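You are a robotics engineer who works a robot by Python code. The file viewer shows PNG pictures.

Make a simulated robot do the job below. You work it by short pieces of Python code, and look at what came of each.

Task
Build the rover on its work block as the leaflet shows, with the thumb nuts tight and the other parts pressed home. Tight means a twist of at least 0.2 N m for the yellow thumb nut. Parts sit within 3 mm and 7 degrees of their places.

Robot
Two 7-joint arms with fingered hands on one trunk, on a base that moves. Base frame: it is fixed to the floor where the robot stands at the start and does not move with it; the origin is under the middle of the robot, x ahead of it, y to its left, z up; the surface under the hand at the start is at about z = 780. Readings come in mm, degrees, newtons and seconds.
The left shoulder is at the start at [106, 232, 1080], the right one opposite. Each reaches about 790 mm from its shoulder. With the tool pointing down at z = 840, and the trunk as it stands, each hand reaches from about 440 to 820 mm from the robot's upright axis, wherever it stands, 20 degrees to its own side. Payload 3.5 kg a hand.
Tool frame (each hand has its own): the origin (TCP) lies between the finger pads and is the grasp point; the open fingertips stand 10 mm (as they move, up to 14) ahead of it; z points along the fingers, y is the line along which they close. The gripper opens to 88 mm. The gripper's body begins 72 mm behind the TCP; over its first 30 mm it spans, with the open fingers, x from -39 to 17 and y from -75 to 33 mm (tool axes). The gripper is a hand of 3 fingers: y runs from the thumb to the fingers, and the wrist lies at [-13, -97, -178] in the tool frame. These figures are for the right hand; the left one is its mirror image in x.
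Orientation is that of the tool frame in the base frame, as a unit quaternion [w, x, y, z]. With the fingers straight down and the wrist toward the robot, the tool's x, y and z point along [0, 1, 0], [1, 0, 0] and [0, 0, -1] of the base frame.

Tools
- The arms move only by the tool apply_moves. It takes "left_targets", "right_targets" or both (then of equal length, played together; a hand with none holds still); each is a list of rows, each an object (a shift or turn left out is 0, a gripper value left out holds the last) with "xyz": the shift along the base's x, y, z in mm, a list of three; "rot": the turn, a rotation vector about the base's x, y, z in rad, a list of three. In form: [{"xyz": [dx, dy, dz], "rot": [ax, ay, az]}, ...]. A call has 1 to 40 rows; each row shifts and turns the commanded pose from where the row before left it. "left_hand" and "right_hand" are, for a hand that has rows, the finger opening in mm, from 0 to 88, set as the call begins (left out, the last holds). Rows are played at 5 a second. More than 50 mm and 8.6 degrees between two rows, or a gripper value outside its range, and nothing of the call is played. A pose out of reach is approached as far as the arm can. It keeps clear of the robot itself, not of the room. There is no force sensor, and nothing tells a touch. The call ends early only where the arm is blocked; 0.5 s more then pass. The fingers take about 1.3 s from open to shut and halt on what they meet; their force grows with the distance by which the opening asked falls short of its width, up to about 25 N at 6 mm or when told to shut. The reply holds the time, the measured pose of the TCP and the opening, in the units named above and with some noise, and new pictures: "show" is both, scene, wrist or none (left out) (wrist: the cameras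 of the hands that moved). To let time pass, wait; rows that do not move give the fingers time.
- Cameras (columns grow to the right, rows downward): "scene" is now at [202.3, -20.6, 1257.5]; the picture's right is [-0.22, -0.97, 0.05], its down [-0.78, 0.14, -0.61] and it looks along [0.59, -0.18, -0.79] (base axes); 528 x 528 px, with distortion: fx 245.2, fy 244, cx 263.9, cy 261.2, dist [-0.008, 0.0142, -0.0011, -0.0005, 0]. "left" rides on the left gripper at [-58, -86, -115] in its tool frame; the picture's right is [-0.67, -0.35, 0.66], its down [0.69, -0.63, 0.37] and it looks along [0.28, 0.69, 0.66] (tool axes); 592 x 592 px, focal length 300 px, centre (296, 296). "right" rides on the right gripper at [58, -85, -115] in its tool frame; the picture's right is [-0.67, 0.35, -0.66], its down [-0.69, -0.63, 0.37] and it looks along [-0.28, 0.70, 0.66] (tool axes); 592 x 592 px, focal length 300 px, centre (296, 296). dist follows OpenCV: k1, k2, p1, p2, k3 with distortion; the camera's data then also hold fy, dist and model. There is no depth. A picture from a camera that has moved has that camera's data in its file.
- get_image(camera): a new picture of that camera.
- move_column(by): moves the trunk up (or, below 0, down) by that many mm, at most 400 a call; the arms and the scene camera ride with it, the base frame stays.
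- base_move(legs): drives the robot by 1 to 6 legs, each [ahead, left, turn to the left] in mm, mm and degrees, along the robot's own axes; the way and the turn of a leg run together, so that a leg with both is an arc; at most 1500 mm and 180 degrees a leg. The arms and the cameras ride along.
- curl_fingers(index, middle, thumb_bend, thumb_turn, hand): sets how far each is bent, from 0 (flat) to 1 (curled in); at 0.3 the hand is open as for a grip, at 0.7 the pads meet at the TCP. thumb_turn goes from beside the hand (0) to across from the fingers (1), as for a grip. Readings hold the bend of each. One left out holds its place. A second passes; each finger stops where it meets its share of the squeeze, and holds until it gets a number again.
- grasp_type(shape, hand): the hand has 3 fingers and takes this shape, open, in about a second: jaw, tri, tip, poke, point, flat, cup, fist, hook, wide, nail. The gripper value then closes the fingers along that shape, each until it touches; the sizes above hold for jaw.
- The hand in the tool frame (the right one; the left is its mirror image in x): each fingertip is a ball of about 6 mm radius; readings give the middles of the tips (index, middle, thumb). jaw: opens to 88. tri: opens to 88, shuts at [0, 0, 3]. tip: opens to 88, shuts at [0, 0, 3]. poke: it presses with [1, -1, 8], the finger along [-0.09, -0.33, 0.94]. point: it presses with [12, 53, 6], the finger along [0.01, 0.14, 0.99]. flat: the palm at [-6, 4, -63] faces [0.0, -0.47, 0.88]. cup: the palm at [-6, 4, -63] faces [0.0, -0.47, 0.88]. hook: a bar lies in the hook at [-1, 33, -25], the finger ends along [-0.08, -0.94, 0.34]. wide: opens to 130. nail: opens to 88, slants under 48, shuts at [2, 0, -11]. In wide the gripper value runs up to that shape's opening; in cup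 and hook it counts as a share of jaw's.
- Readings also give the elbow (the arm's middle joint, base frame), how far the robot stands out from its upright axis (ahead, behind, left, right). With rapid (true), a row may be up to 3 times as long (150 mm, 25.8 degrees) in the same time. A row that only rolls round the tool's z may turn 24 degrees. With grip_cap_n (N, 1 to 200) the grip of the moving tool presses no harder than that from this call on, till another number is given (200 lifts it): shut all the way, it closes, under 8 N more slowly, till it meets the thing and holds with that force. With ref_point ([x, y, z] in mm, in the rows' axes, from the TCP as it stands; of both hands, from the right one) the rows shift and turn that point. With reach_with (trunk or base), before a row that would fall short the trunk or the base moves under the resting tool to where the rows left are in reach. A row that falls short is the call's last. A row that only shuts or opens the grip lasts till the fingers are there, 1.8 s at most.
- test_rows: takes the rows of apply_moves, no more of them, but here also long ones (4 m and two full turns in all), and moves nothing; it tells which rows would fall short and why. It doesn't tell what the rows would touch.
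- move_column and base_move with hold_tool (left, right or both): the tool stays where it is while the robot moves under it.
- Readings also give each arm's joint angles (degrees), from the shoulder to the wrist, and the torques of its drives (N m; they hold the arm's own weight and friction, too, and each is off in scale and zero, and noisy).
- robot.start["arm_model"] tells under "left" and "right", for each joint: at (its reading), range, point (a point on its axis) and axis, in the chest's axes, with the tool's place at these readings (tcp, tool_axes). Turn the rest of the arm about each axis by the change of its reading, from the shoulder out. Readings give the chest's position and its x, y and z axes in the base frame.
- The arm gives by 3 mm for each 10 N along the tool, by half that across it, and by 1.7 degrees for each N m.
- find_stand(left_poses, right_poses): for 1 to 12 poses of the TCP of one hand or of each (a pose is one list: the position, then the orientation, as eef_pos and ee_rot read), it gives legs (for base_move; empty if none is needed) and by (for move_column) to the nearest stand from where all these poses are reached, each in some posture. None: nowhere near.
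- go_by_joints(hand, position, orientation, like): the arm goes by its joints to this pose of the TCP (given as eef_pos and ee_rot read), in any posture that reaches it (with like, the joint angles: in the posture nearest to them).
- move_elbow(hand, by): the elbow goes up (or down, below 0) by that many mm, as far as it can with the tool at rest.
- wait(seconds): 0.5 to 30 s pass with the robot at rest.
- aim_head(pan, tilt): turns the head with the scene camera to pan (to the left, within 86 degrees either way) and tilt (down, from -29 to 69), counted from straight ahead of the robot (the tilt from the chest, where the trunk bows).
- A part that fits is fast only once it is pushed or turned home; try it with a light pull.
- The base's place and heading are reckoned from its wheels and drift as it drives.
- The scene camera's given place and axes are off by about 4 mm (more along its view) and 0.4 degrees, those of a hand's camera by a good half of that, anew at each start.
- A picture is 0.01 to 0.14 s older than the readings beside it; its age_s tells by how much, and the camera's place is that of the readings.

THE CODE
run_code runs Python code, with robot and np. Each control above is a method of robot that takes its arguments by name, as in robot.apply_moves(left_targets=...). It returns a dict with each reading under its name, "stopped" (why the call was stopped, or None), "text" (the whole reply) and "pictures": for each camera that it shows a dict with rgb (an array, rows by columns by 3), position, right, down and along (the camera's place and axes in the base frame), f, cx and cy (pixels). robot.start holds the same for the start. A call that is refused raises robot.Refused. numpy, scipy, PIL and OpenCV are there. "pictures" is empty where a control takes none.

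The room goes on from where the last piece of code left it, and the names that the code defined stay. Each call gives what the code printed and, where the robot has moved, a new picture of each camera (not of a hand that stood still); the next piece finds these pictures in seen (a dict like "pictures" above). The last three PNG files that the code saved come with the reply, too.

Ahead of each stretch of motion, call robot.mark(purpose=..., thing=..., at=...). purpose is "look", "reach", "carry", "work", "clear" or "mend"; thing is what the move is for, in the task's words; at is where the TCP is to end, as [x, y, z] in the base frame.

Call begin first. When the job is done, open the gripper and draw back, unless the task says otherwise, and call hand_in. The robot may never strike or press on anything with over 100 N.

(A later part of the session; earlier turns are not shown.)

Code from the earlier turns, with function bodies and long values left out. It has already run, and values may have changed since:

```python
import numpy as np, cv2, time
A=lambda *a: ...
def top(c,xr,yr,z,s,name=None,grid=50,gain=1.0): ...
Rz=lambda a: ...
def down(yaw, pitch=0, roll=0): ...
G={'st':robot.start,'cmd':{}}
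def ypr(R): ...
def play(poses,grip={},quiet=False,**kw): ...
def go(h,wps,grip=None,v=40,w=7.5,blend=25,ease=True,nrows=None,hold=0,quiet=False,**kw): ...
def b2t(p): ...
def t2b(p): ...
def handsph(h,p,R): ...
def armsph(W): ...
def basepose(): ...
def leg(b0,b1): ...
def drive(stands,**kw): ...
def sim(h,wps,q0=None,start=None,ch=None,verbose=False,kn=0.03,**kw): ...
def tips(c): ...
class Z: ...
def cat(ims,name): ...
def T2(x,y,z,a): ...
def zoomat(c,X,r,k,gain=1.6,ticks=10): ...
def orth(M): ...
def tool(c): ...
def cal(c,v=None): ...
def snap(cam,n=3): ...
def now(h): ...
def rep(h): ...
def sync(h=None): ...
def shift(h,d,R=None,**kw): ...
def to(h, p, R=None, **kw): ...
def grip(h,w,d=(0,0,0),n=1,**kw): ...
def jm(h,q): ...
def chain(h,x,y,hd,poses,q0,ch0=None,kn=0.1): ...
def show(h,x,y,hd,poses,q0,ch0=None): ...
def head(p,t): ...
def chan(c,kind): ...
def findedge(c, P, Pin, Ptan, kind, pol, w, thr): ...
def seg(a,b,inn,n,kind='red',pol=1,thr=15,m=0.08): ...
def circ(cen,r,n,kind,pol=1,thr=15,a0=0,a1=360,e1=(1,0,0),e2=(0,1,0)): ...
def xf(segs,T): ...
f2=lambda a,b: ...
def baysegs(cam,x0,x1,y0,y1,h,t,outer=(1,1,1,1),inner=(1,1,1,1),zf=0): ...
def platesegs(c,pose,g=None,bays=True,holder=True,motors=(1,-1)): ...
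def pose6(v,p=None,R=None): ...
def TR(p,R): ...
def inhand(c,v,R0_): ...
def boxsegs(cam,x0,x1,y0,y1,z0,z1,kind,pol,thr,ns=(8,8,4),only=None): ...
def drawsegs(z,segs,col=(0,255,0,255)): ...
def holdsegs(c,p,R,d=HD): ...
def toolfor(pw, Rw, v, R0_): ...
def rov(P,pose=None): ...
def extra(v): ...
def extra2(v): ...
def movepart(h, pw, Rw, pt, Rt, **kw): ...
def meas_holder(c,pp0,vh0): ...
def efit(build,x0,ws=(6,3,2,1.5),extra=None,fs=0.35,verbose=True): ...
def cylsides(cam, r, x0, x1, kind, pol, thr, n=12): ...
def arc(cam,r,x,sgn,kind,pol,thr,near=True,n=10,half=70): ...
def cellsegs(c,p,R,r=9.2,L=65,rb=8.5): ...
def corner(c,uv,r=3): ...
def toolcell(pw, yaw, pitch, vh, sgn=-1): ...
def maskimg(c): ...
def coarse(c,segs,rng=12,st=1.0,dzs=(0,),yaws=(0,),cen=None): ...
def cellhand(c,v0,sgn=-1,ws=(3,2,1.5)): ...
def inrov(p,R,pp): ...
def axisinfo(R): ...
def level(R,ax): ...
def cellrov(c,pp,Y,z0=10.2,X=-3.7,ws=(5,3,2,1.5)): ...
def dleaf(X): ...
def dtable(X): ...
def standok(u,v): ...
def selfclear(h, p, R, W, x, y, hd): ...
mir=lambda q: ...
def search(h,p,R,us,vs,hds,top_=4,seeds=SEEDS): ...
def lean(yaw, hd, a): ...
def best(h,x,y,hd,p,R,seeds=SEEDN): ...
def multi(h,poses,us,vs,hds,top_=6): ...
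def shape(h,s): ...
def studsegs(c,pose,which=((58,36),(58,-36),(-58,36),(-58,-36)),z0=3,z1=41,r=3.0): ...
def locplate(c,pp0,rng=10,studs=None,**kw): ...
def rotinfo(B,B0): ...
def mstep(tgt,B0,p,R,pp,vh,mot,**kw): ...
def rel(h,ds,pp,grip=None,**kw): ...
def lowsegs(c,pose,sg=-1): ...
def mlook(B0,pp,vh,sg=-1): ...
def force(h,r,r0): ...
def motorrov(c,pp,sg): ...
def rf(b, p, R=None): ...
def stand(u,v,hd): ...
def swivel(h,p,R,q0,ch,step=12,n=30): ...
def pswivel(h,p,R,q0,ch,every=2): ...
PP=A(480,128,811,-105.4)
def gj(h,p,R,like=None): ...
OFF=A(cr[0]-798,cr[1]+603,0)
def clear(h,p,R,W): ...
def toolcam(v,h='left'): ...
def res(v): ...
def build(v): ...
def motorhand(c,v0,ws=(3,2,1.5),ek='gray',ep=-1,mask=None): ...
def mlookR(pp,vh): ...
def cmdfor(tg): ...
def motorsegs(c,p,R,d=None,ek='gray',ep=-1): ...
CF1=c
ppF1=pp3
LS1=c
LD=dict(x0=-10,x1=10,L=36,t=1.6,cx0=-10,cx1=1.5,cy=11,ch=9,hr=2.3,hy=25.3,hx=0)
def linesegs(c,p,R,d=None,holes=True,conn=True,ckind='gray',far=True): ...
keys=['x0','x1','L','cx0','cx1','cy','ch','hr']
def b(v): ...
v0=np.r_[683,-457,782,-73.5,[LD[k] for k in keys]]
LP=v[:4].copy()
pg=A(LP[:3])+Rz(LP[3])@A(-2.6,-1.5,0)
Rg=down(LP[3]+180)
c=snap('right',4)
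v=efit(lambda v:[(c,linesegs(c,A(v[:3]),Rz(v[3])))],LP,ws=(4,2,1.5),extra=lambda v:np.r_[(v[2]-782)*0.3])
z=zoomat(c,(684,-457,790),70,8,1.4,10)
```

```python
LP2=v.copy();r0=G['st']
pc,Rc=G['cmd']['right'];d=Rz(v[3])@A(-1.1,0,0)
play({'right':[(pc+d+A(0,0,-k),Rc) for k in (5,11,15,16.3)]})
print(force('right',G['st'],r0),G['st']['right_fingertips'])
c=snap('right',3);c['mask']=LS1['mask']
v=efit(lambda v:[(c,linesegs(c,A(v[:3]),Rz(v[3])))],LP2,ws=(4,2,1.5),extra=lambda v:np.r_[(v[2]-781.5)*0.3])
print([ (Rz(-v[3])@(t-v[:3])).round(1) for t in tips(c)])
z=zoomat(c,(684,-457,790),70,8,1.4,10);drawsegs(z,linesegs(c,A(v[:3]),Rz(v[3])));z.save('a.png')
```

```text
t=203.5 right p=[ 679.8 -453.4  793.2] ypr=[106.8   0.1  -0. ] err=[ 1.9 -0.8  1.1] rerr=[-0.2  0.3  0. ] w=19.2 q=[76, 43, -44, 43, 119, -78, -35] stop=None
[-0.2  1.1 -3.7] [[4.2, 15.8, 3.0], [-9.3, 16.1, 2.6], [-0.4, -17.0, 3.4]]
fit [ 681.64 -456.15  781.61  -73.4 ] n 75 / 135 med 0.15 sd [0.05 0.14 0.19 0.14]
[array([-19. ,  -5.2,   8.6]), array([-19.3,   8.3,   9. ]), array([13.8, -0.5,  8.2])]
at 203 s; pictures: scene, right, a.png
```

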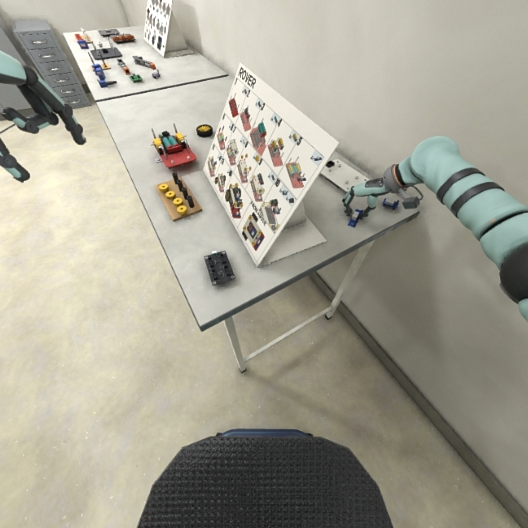

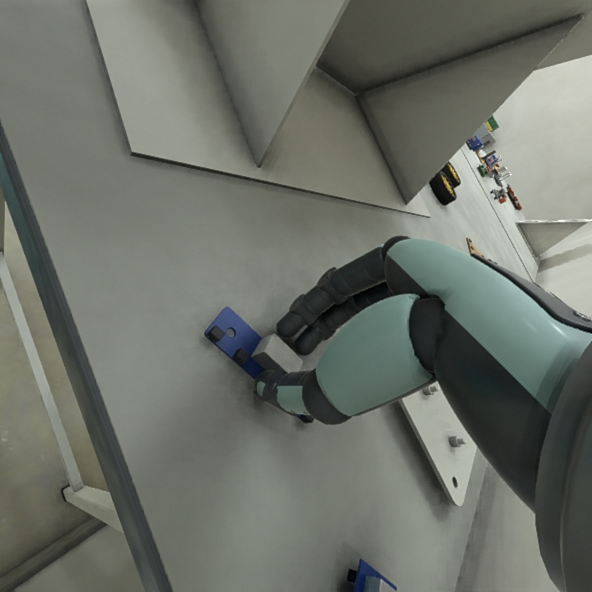

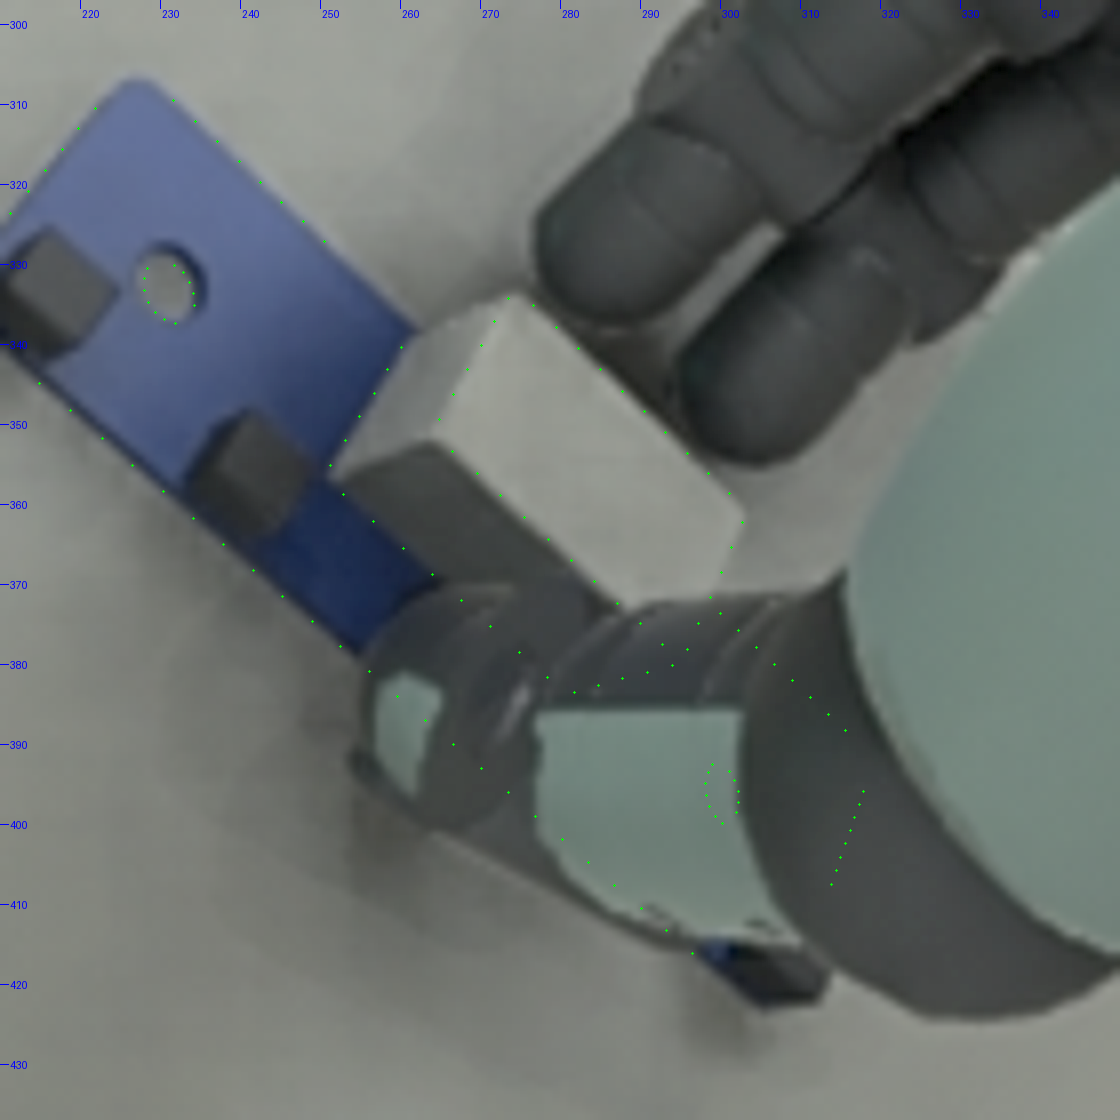

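```python
grip('right',0,(0,0,0.4))
robot.mark(purpose='carry',thing='line sensor',at=[457,44,825])
pc,Rc=G['cmd']['right']
play({'right':[(pc+A(0,0,k),Rc) for k in (5,15,30)]})
c=snap('right',4);print(G['st']['right_fingertips'])
zoomat(c,tool(c)[0]+A(0,0,-10),70,8,1.4,10).save('a.png')
```

```text
t=204.8 right p=[ 680.  -453.6  791.8] ypr=[106.7  -0.    0. ] err=[ 2.1 -1.  -0.7] rerr=[-0.3  0.3 -0. ] w=8.3 q=[76, 43, -44, 42, 119, -78, -35] stop=None
tips [[3.7, 7.7, 2.6], [-9.4, 8.3, 3.1], [0.0, -12.9, 2.0]]
t=205.9 right p=[ 679.9 -452.2  820.9] ypr=[106.9   0.1   0. ] err=[ 2.   0.3 -1.6] rerr=[-0.2  0.4  0.1] w=6.5 q=[79, 46, -47, 46, 122, -80, -32] stop=None
[[5.9, 6.5, 3.0], [-9.2, 7.0, 3.0], [-0.3, -13.0, 2.2]]
at 206 s; pictures: scene, right, a.png
```

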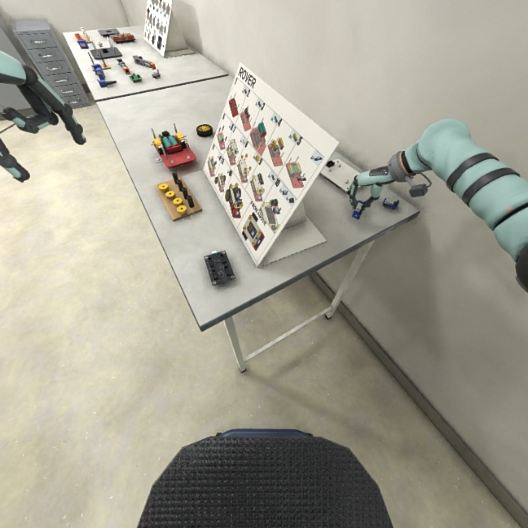

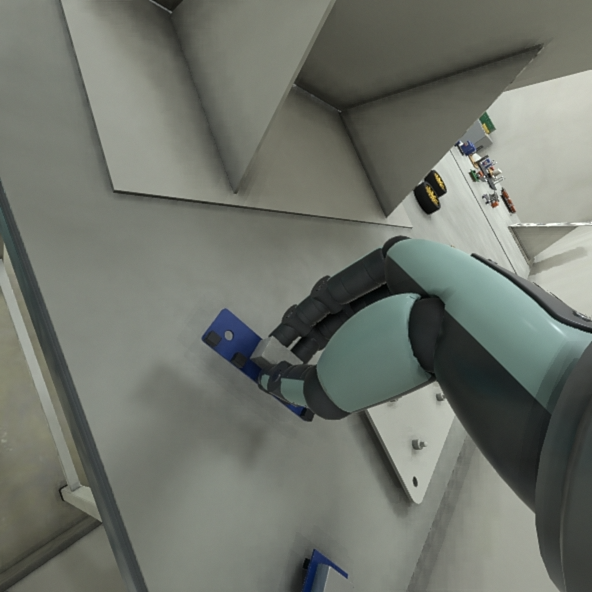

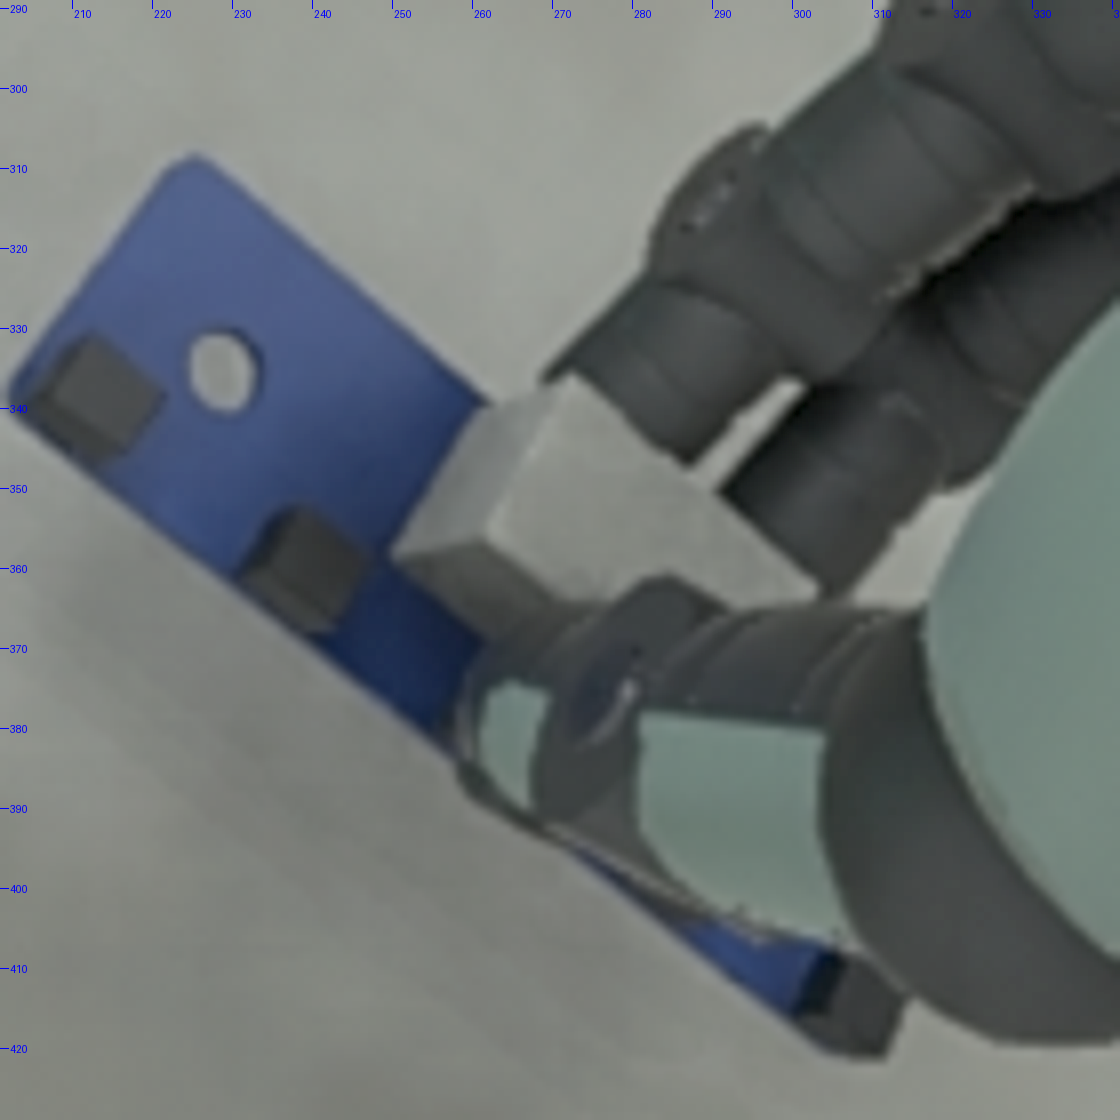

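```python
RL0=A([[0,-1,0],[-1,0,0],[0,0,-1]]).T
MLH=[[(592,270),(400,232),(325,270),(280,310),(266,333),(275,333),(304,361),(262,362),(255,375),(255,390),(272,396),(297,406),(306,408),(316,414),(330,440),(592,592)]]
def linehand(c,v0,ws=(5,3,2,1.5)):
    c2=dict(c);c2['mask']=MLH;v0=A(v0)
    def b(v):
        p,R=inhand(c2,v,RL0);S=linesegs(c2,p,R)
        d=LD;S+=xf([seg((d['x1'],24,-d['t']),(d['x1'],34,-d['t']),(-1,0,0),8,'gray',-1,10)],TR(p,R))
        return [(c2,S)]
    v=efit(b,v0,ws=ws,extra=lambda v:np.r_[(v[2]-v0[2])*0.3]);return v,b,inhand(c2,v,RL0)
c=snap('right',6)
best_=None
for rx in (0,8,-8):
    v,bb,(p,R)=linehand(c,A(-1,-5.5,10.5,rx,0,0))
    n=G['E'][0][2].sum()
    if best_ is None or n>best_[0]: best_=(n,v)
vl,bb,(p,R)=linehand(c,best_[1],(2,1.5))
z=zoomat(c,tool(c)[0]+A(0,0,-10),70,8,1.4,10);drawsegs(z,bb(vl)[0][1]);z.save('a.png')
```

```text
fit [-1.15 -3.43 12.05 -7.35 -0.97 -2.25] n 80 / 143 med 0.08 sd [0.08 0.15 0.25 0.38 0.44 0.21]
fit [-1.14 -3.45 12.02 -7.37 -0.98 -2.25] n 80 / 143 med 0.09 sd [0.08 0.15 0.25 0.38 0.44 0.21]
fit [-1.14 -3.44 12.04 -7.35 -0.96 -2.26] n 80 / 143 med 0.08 sd [0.08 0.15 0.25 0.38 0.44 0.21]
fit [-1.2  -3.33 12.22 -7.28 -0.88 -2.28] n 80 / 143 med 0.07 sd [0.08 0.15 0.25 0.38 0.43 0.21]
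at 206 s; pictures: a.png
```

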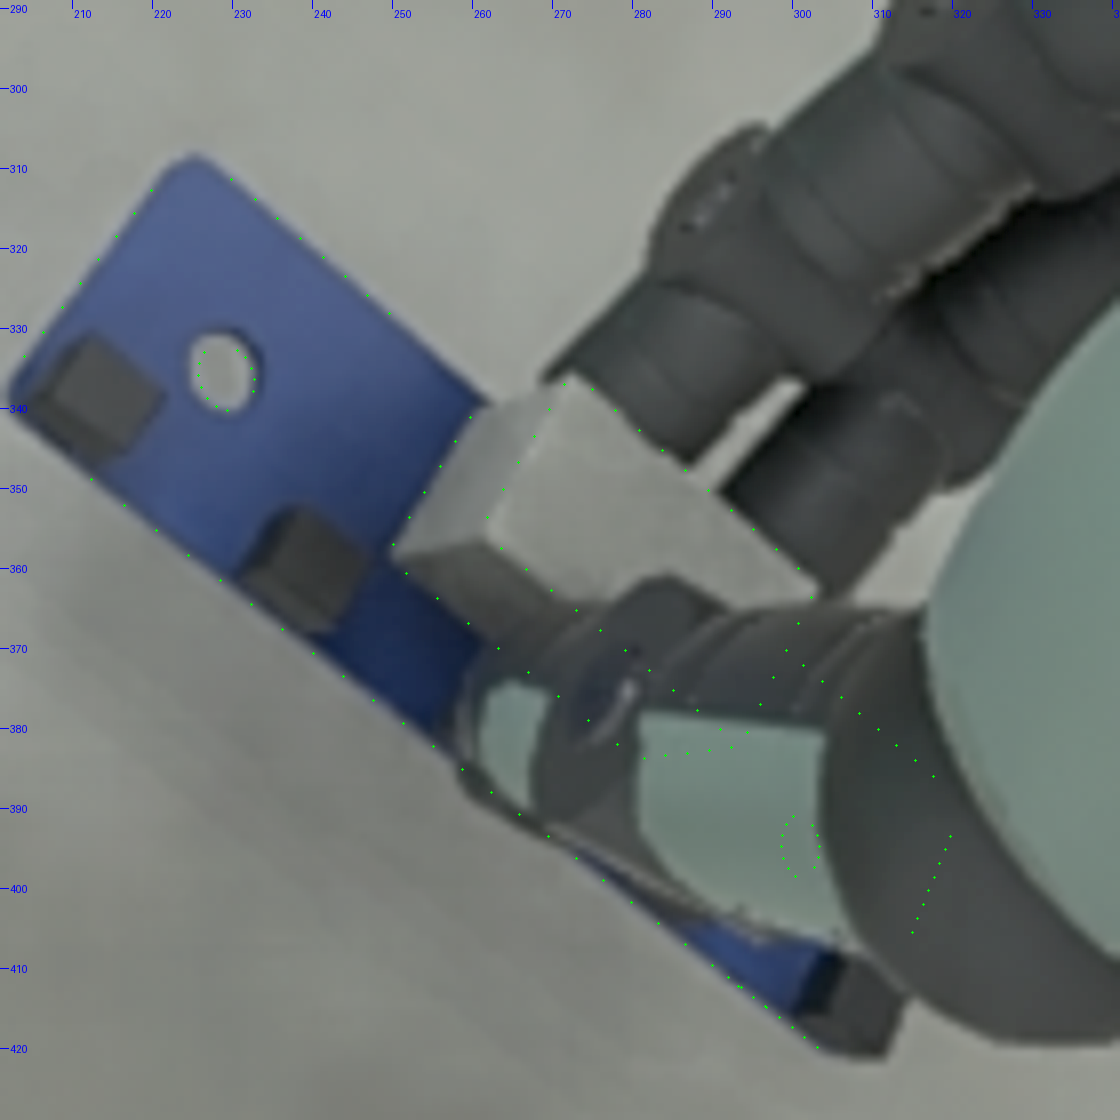

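```python
OFFs=OFF.copy();OFF[:]=0
pL,RL=toolfor(rov((87,0,5.5),PP),Rz(PP[3]),vl,RL0);print(pL,ypr(RL))
for yw in (0,30,75):
    poses=[(pL,RL),(A(402,-20,808),down(yw)),(A(371,-138,808),down(yw)),(rov((-58,36,75),PP),down(yw)),(rov((58,-36,25),PP),down(yw)),(rov((-58,-36,75),PP),down(yw))]
    print(yw);_=multi('right',poses,(-980,-1030,-1080),range(300,760,100),(-30,-15,0,15),3)
OFF[:]=OFFs
```

```text
[457.38  49.07 828.21] [72.37 -7.3   0.74]
0
(38, (-1080, 700, -30), [(45, 82, 239, [85, 23, -47, 53, 119, -100, -30]), (44, 66, 270, [70, 49, -55, 100, 73, -74, 56]), (51, 54, 328, [63, 59, -46, 93, 84, -66, 32]), (38, 151, 211, [97, 15, -63, 68, 77, -82, 67]), (44, 101, 235, [81, 37, -62, 100, 72, -83, 73]), (45, 151, 209, [95, 22, -66, 91, 78, -91, 85])])
(31, (-1030, 700, -30), [(44, 82, 264, [80, 32, -51, 75, 120, -97, -20]), (31, 66, 226, [66, 55, -55, 113, 71, -76, 64]), (39, 54, 301, [57, 67, -46, 105, 81, -64, 38]), (43, 151, 218, [95, 20, -65, 84, 77, -88, 80]), (31, 101, 186, [79, 42, -63, 113, 72, -89, 82]), (41, 151, 164, [95, 26, -68, 103, 79, -96, 97])])
(29, (-1080, 600, -15), [(49, 82, 279, [77, 37, -48, 76, 115, -92, -13]), (29, 66, 237, [65, 58, -55, 115, 68, -83, 81]), (30, 54, 288, [52, 75, -45, 114, 73, -66, 60]), (45, 151, 235, [95, 22, -64, 75, 76, -90, 85]), (35, 101, 218, [79, 43, -63, 109, 72, -95, 95]), (49, 151, 212, [95, 26, -68, 94, 79, -100, 103])])
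30
(38, (-1030, 700, -30), [(44, 82, 264, [80, 32, -51, 75, 120, -97, -20]), (40, 73, 257, [64, 54, -49, 104, 93, -69, 15]), (51, 61, 331, [55, 61, -36, 93, 108, -73, -8]), (45, 151, 235, [91, 22, -59, 80, 89, -76, 35]), (38, 101, 203, [75, 44, -57, 106, 86, -74, 35]), (44, 151, 177, [89, 29, -62, 100, 86, -79, 52])])
(38, (-1080, 700, -30), [(45, 82, 239, [85, 23, -47, 53, 119, -100, -30]), (54, 73, 297, [68, 47, -48, 90, 96, -71, 8]), (56, 61, 315, [62, 53, -37, 79, 108, -77, -12]), (38, 151, 213, [94, 15, -56, 61, 91, -74, 22]), (51, 101, 250, [77, 38, -55, 93, 89, -73, 26]), (47, 151, 226, [90, 24, -60, 86, 88, -77, 41])])
(35, (-1080, 600, -15), [(49, 82, 279, [77, 37, -48, 76, 115, -92, -13]), (35, 73, 255, [61, 60, -49, 109, 84, -67, 32]), (40, 61, 319, [48, 72, -36, 104, 99, -62, 8]), (47, 151, 244, [91, 24, -57, 73, 85, -76, 42]), (38, 101, 226, [74, 47, -57, 106, 80, -75, 49]), (50, 151, 227, [89, 30, -61, 94, 82, -81, 60])])
75
(38, (-1080, 500, 0), [(55, 82, 305, [72, 48, -48, 88, 109, -85, 0]), (41, 73, 299, [54, 62, -38, 103, 113, -76, -13]), (38, 73, 336, [36, 73, -22, 102, 126, -80, -29]), (49, 140, 249, [87, 26, -45, 57, 109, -85, -9]), (47, 101, 276, [68, 49, -46, 97, 107, -77, 0]), (56, 151, 268, [84, 33, -51, 81, 105, -81, 7])])
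(33, (-1030, 600, -15), [(51, 82, 276, [74, 44, -51, 92, 113, -88, -5]), (41, 73, 274, [57, 56, -40, 103, 118, -83, -19]), (33, 73, 321, [46, 66, -27, 97, 131, -92, -34]), (46, 140, 239, [88, 23, -50, 68, 113, -86, -9]), (43, 101, 244, [70, 45, -49, 101, 112, -81, -5]), (53, 151, 224, [85, 30, -54, 90, 109, -81, 5])])
(33, (-1080, 600, -15), [(49, 82, 279, [77, 37, -48, 76, 115, -92, -13]), (43, 73, 307, [62, 50, -40, 89, 121, -89, -24]), (33, 73, 327, [54, 59, -30, 83, 131, -99, -36]), (38, 140, 216, [93, 15, -45, 45, 115, -90, -22]), (49, 101, 284, [73, 40, -47, 87, 115, -85, -13]), (48, 151, 247, [86, 25, -51, 76, 112, -85, -5])])
at 206 s; pictures: none, as the robot has not moved
```

```python
b=basepose();pk,Rk=rf(b,(480,-280,1085),down(62))
wps=[((672,-475,900),down(106)),(pk,Rk)]
sim('right',wps)
robot.mark(purpose='carry',thing='line sensor',at=[487,90,828])
go('right',wps)
s1=stand(-1010,-250,20);OFF[:]=(30,42,0);s2=stand(-1050,520,0)
r=drive([s1,s2])
cs=snap('scene',4);top(cs,(330,720),(-160,320),811,2.4,'a.png')
```

```text
sim right rows 11 ok True clear leaf/wall/table [ 81.  80. 104.] jointmargin 14 q [ 78.  89. -31. 102. 150. -99.   9.] elbow [ 546. -971. 1127.]
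t=208.6 right p=[ 559.2 -637.5 1085.1] ypr=[107.9   0.1   0.3] err=[ 1.2 -2.1  0.1] rerr=[ 0.   0.3 -0. ] w=5.2 q=[84, 93, -38, 103, 152, -95, 6] stop=None
base [-59.5 247.6   1.7] t 214.5 stop None out [515.0, 261.0, 568.0, 570.0]
at 214 s; pictures: scene, right, left, a.png
```

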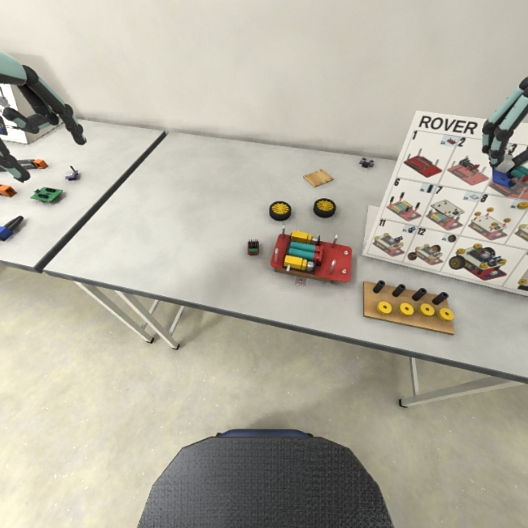

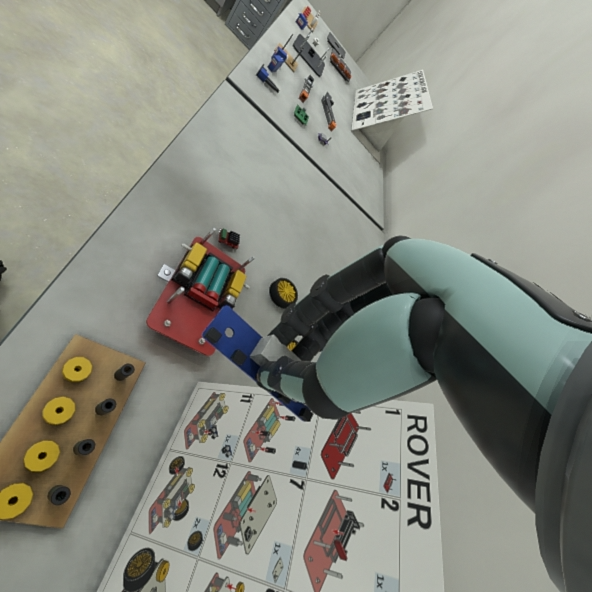

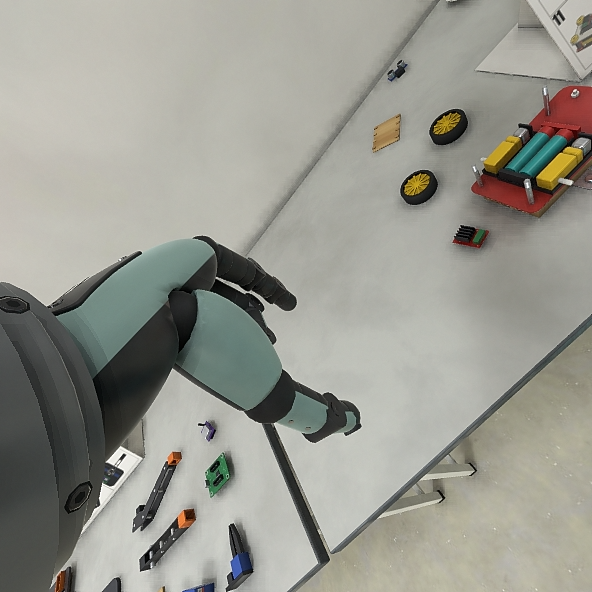

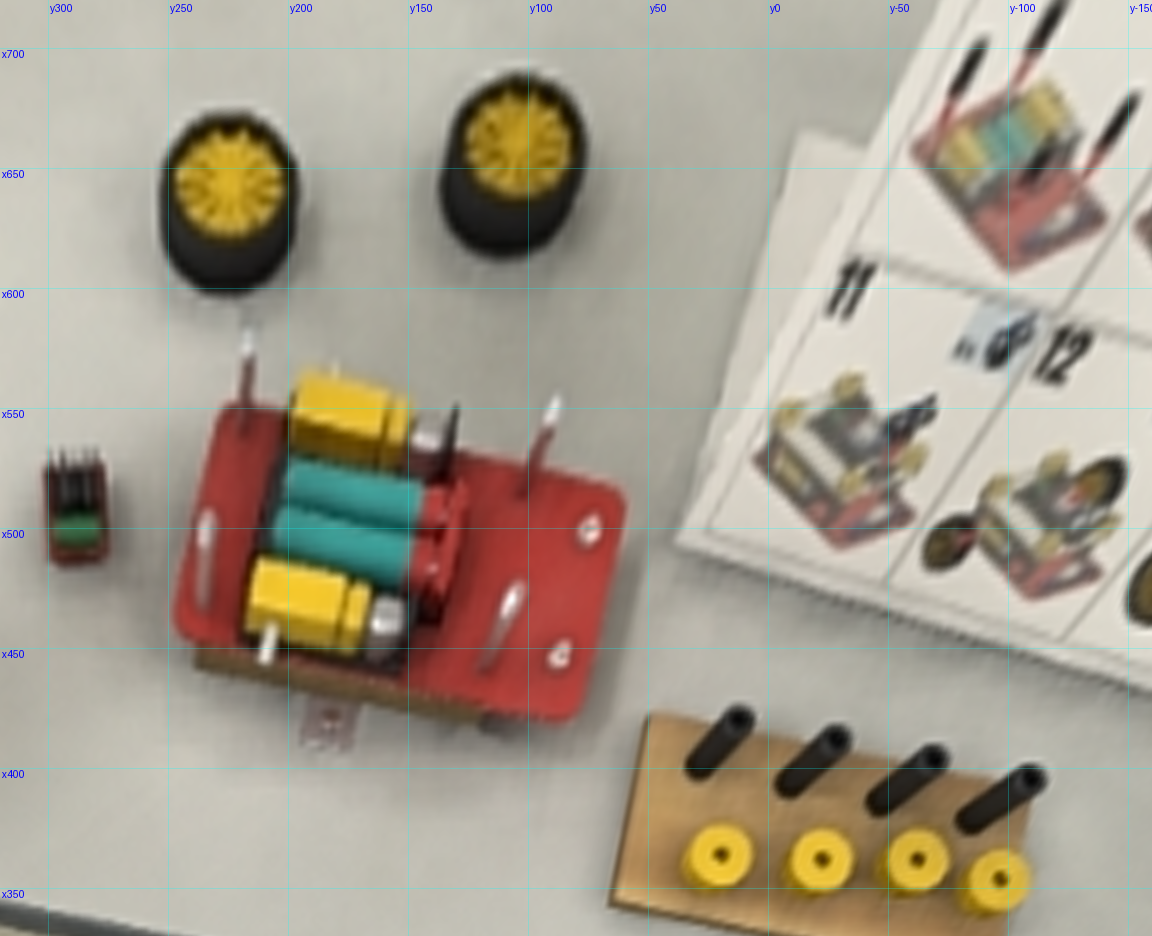

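```python
cr=snap('right',6);cl=snap('left',3)
MLF=[[(592,270),(400,232),(325,270),(280,310),(266,333),(226,302),(198,338),(312,426),(330,440),(592,592)]]
cr['mask']=MLF
pp=locplate(cr,A(490,166,811,-103.5),8,None,holder=False,motors=())
pl=locplate(cl,pp,6,None,holder=False,motors=())
vl,bb,(p,R)=linehand(cr,vl,(3,2,1.5));print(G['st']['right_fingertips'])
z=Z(cr,(130,220,330,440),5,1.2,20);drawsegs(z,platesegs(cr,pp,holder=False,motors=()),'yellow');drawsegs(z,bb(vl)[0][1]);z.save('a.png')
CTRAY=cr
```

```text
fit [ 487.82  169.72  817.47 -102.29] n 62 / 108 med 0.02 sd [0.17 0.25 0.44 0.11]
fit [ 482.77  166.06  814.94 -102.5 ] n 18 / 108 med 0.21 sd [ 6.61  7.78 11.    0.29]
fit [-0.37 -3.05 11.88 -7.84  0.07 -1.02] n 82 / 143 med 0.08 sd [0.08 0.15 0.25 0.36 0.45 0.22]
[[5.9, 6.5, 3.0], [-9.2, 7.0, 3.0], [0.6, -12.5, 2.6]]
at 214 s; pictures: a.png
```

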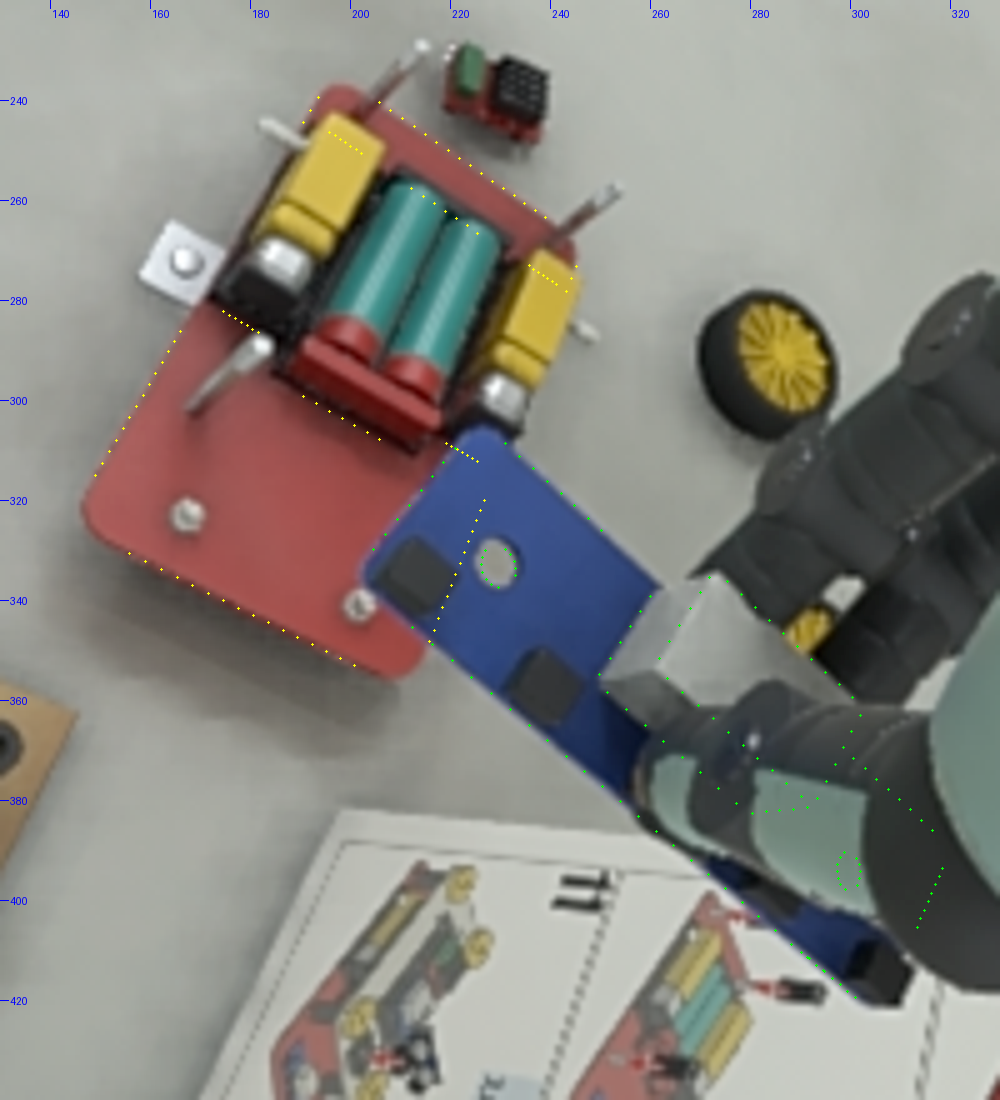

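```python
DR=[0.0,np.zeros(3)]
def cur(P): return Rz(DR[0])@A(P)+DR[1]
def org(X): return Rz(-DR[0])@(A(X)-DR[1])
def setdrift(pnow,porg,th):
    DR[0]=th;t=A(pnow)[:3]-Rz(th)@A(porg)[:3];t[2]=0;DR[1]=t;print('drift',round(th,1),t.round(1))
OFF[:]=0
_clear=clear;_dleaf=dleaf;_dtable=dtable
def clear(h,p,R,W):
    S=[(org(c),r) for c,r in handsph(h,A(p),R)+(armsph(W) if W is not None else [])]
    return A(min(_dleaf(c)-r for c,r in S[1:]),min(16-b2t(c)[0]-r for c,r in S),min(_dtable(c)-r for c,r in S[3:]))
def stand(u,v,hd):
    c=cur(t2b((u,v,0)));return (float(c[0]),float(c[1]),hd+DR[0])
def multi(h,poses,us,vs,hds,top_=6):
    # poses in the CURRENT frame
    res=[]
    for u in us:
        for v in vs:
            if not standok(u,v): continue
            for hd in hds:
                s=stand(u,v,hd);os=[]
                for k,(p,R) in enumerate(poses):
                    o=best(h if isinstance(h,str) else h[k],*s,p,R)
                    if not o: break
                    os.append(o)
                else: res.append((round(min(o[0] for o in os)),(u,v,hd),[(round(o[1]),int(o[2].min()),o[3],o[4].astype(int).tolist()) for o in os]))
    res.sort(key=lambda r:-r[0])
    for r in res[:top_]: print(r)
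    return res
def where():
    b=basepose();t=b2t(org((b[0],b[1],0)));print('table-frame stand',t[:2].round(),round(b[2]-DR[0],1))
f=lambda v:[(cr,platesegs(cr,v,holder=False,motors=()))]
pp=efit(f,pp,ws=(3,2,1.5),extra=lambda v:np.r_[(v[2]-811)*3])
setdrift(pp,PP,pp[3]-PP[3]);where()
pL,RL=toolfor(rov((87,0,5.5),pp),Rz(pp[3]),vl,RL0);print(pL,ypr(RL))
wps=[(pL+A(-15,-20,110),RL),(pL+A(0,0,26),RL)]
q=sim('right',wps,verbose=True)
```

```text
fit [ 489.34  172.61  811.06 -102.43] n 58 / 108 med 0.24 sd [0.15 0.12 0.1  0.13]
drift 3.0 [16.6 19.9  0. ]
table-frame stand [-1051.   579.] -1.3
[471.3   92.25 827.92] [76.54 -7.84 -0.14]
[ 431.  -11. 1072.] [65. -1.  0.] True [ 82.  92. -38. 104. 150. -94.   5.] [212. 484. 307.] [ 184. -250. 1138.]
[ 436.    4. 1048.] [67. -2. -0.] True [ 80.  89. -39. 105. 146. -92.   4.] [199. 479. 298.] [ 197. -246. 1127.]
[ 441.   22. 1019.] [69. -4. -0.] True [ 79.  84. -41. 107. 142. -91.   4.] [184. 473. 282.] [ 214. -239. 1113.]
[447.  40. 989.] [72. -5. -0.] True [ 78.  80. -42. 107. 137. -90.   4.] [170. 467. 253.] [ 232. -230. 1098.]
[452.  59. 960.] [75. -7. -0.] True [ 78.  75. -45. 107. 133. -89.   3.] [157. 462. 223.] [ 249. -218. 1082.]
[458.  73. 929.] [76. -8. -0.] True [ 76.  71. -47. 106. 128. -88.   2.] [139. 457. 192.] [ 261. -207. 1064.]
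[464.  82. 896.] [77. -8. -0.] True [ 73.  68. -48. 105. 123. -85.   0.] [119. 453. 159.] [ 267. -200. 1045.]
[469.  89. 869.] [77. -8. -0.] True [ 71.  65. -49. 103. 119. -83.  -1.] [104. 449. 132.] [ 270. -194. 1029.]
[471.  92. 854.] [77. -8. -0.] True [ 70.  64. -49. 102. 117. -82.  -2.] [ 95. 447. 117.] [ 272. -190. 1020.]
sim right rows 9 ok True clear leaf/wall/table [ 95. 447. 117.] jointmargin 14 q [ 70.  64. -49. 102. 117. -82.  -2.] elbow [ 272. -190. 1020.]
at 214 s; pictures: none, as the robot has not moved
```

```python
robot.mark(purpose='carry',thing='line sensor',at=[471,92,828])
go('right',wps,v=35)
c=snap('right',5);c['mask']=MLF
pp=locplate(c,pp,3,{},holder=False,motors=())
vl,bb,(p,R)=linehand(c,vl,(3,2,1.5));a,B=inrov(p,R,pp);print(a,rotinfo(B,np.eye(3)))
z=Z(c,(130,180,370,440),4.4,1.2,20);drawsegs(z,G['segs'](pp),'yellow');drawsegs(z,bb(vl)[0][1]);z.save('a.png');LS2=c
```

```text
t=216.9 right p=[471.3  90.3 855.1] ypr=[76.6 -7.9 -0.2] err=[ 0.  -2.   1.1] rerr=[-0.1  0.   0. ] w=5.0 q=[71, 64, -50, 103, 117, -82, -2] stop=None
fit [ 487.76  172.56  812.84 -102.2 ] n 104 / 204 med 0.22 sd [0.05 0.07 0.13 0.03]
fit [-0.71 -2.74 12.14 -8.35 -0.05 -1.82] n 80 / 143 med 0.19 sd [0.08 0.17 0.28 0.37 0.51 0.24]
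[88.33  1.97 30.58] [0.09 0.42 0.61]
at 217 s; pictures: scene, right, a.png
```

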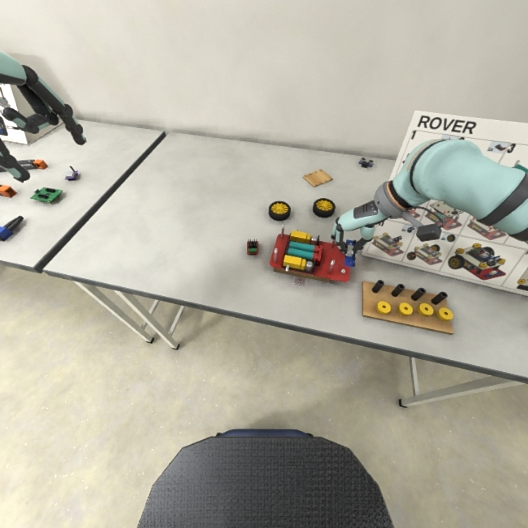

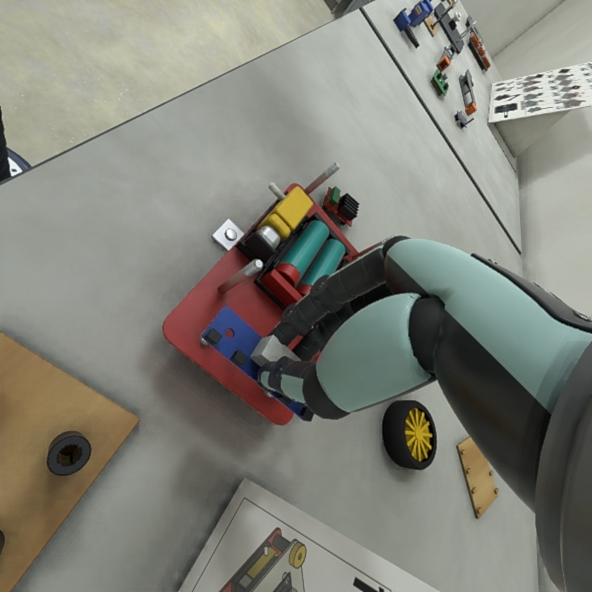

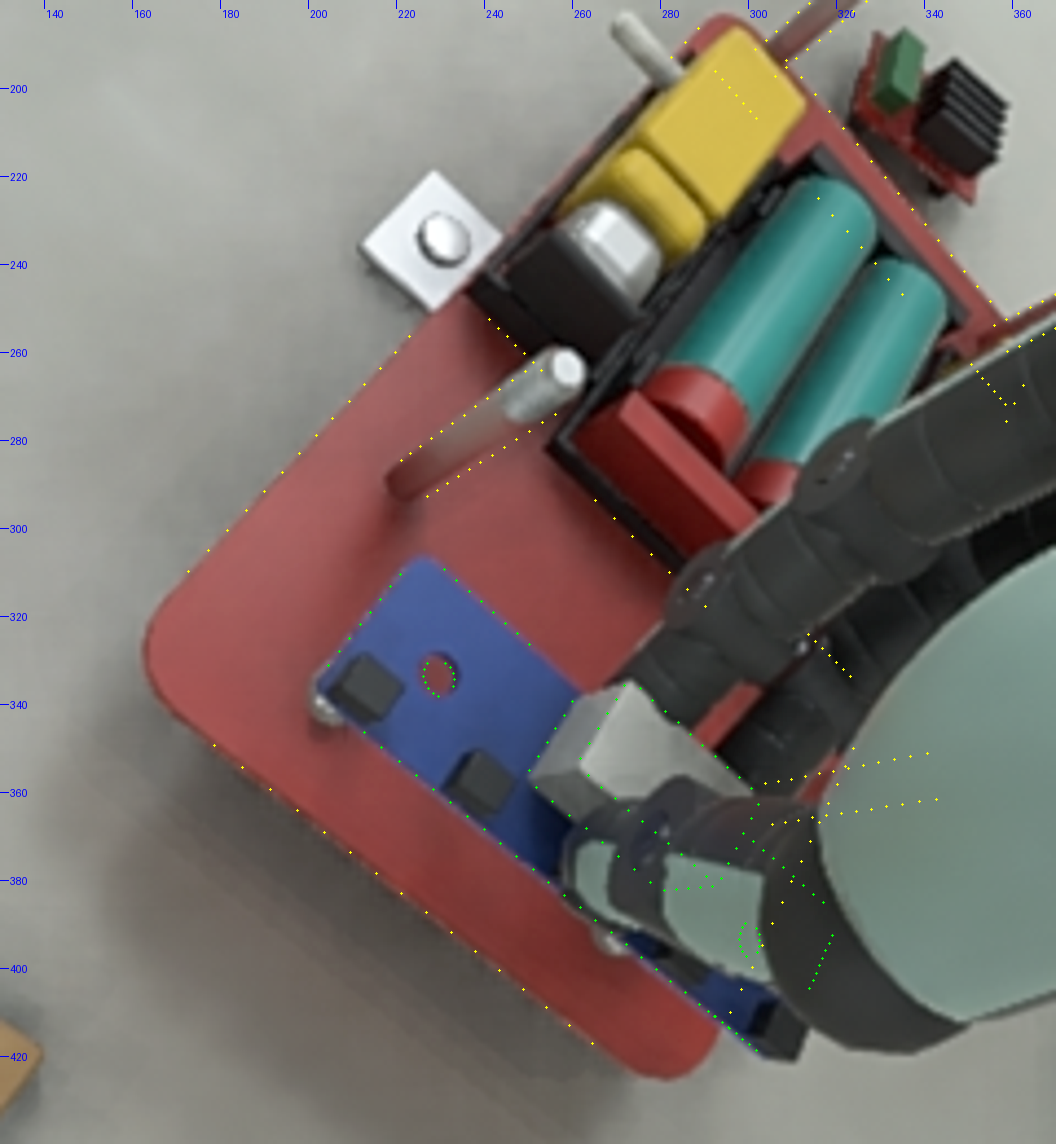

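```python
def pegsegs(c,pose,x,y,rs=3.5,hs=3.5,rp=2.0,hp=7.5):
    S=[];o=A(x,y,0);cam=Rz(-pose[3])@(c['position']-A(pose[:3]))-o
    a=np.degrees(np.arctan2(cam[1],cam[0]))
    S.append(circ(o,rs,7,'red',-1,10,a-75,a+100))
    S.append(circ(o+A(0,0,hs),rs,3,'red',-1,10,a+95,a+140));S.append(circ(o+A(0,0,hs),rs,3,'red',-1,10,a+230,a+275))
    return xf(S,T2(*pose))
ppT=efit(lambda v:[(CTRAY,platesegs(CTRAY,v,holder=False,motors=()))],pp,ws=(3,2,1.5),extra=lambda v:np.r_[(v[2]-812)*1])
ims=[]
for k,q_ in ((CF1,ppF1),(CTRAY,ppT),(c,pp)):
    for s in (1,-1):
        z=zoomat(k,rov((87,s*25.3,4),q_),12,16,1.3,5)
        for h,r_,col in ((0,3.5,'lime'),(3.5,3.5,'yellow'),(7.5,1.5,'cyan')):
            drawsegs(z,xf([circ((87,s*25.3,h),r_,16,'red')],T2(*q_)),col)
        ims.append(z.im)
cat(ims[:4],'a.png');cat(ims[4:],'b.png')
```

```text
fit [ 489.01  172.01  812.62 -102.42] n 59 / 108 med 0.24 sd [0.16 0.17 0.28 0.13]
at 217 s; pictures: a.png, b.png
```

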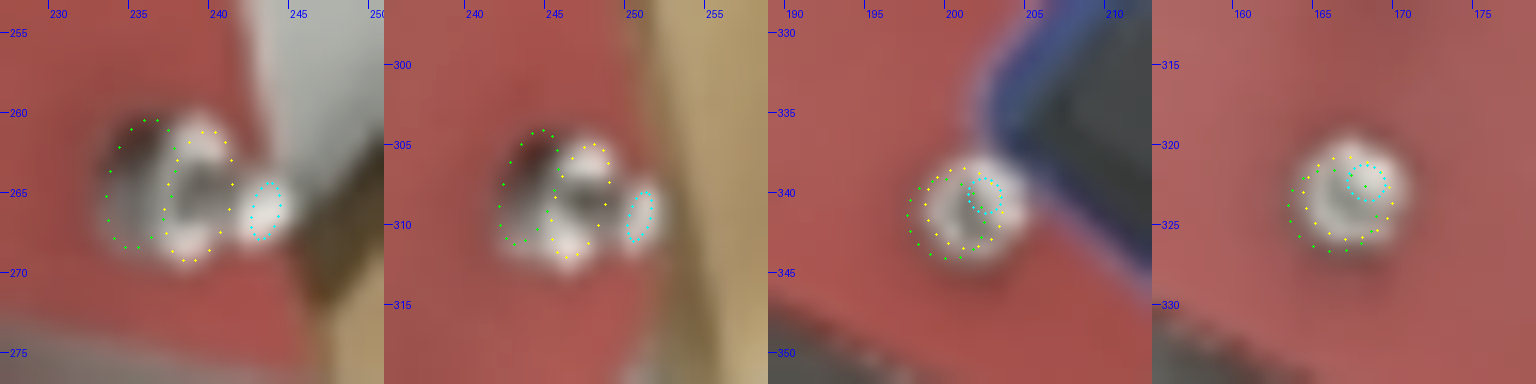

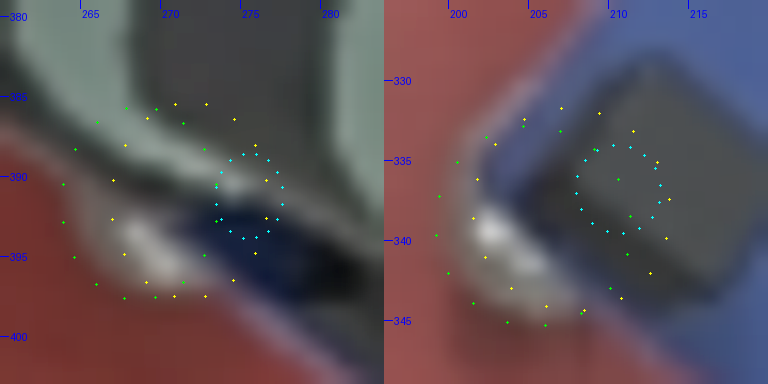

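```python
def llook(pp,vl):
    c=snap('right',5);c['mask']=MLF
    pp=locplate(c,pp,2,dict(which=((58,-36),(-58,-36))),holder=False,motors=())
    vl,bb,(p,R)=linehand(c,vl,(3,2,1.5));a,B=inrov(p,R,pp);print('line',a,rotinfo(B,np.eye(3)))
    z=Z(c,(180,285,330,435),7,1.2,10);drawsegs(z,G['segs'](pp),'yellow');drawsegs(z,bb(vl)[0][1])
    for s in (1,-1): drawsegs(z,xf([circ((86.8,s*25.3,7.7),1.5,16,'red')],T2(*pp)),'cyan')
    z.save('a.png');G['c']=c;return p,R,pp,vl
movepart('right',p,R,rov((86.8,0,11.8),pp),Rz(pp[3]),v=12)
p,R,pp,vl=llook(pp,vl);r0=G['st']
```

```text
t=218.1 right p=[469.6  91.6 835.6] ypr=[76.1 -8.  -0.1] err=[-0.2 -2.7  0.5] rerr=[ 0.3 -0.1  0.1] w=5.0 q=[68, 63, -50, 103, 114, -80, -2] stop=None
fit [ 487.68  171.52  812.55 -102.04] n 89 / 156 med 0.21 sd [0.05 0.06 0.1  0.04]
fit [-0.68 -2.74 11.99 -9.09  0.22 -2.35] n 73 / 143 med 0.18 sd [0.09 0.19 0.31 0.4  0.49 0.23]
line [86.37 -0.47 11.53] [-0.25  1.13  0.45]
at 218 s; pictures: scene, right, a.png
```

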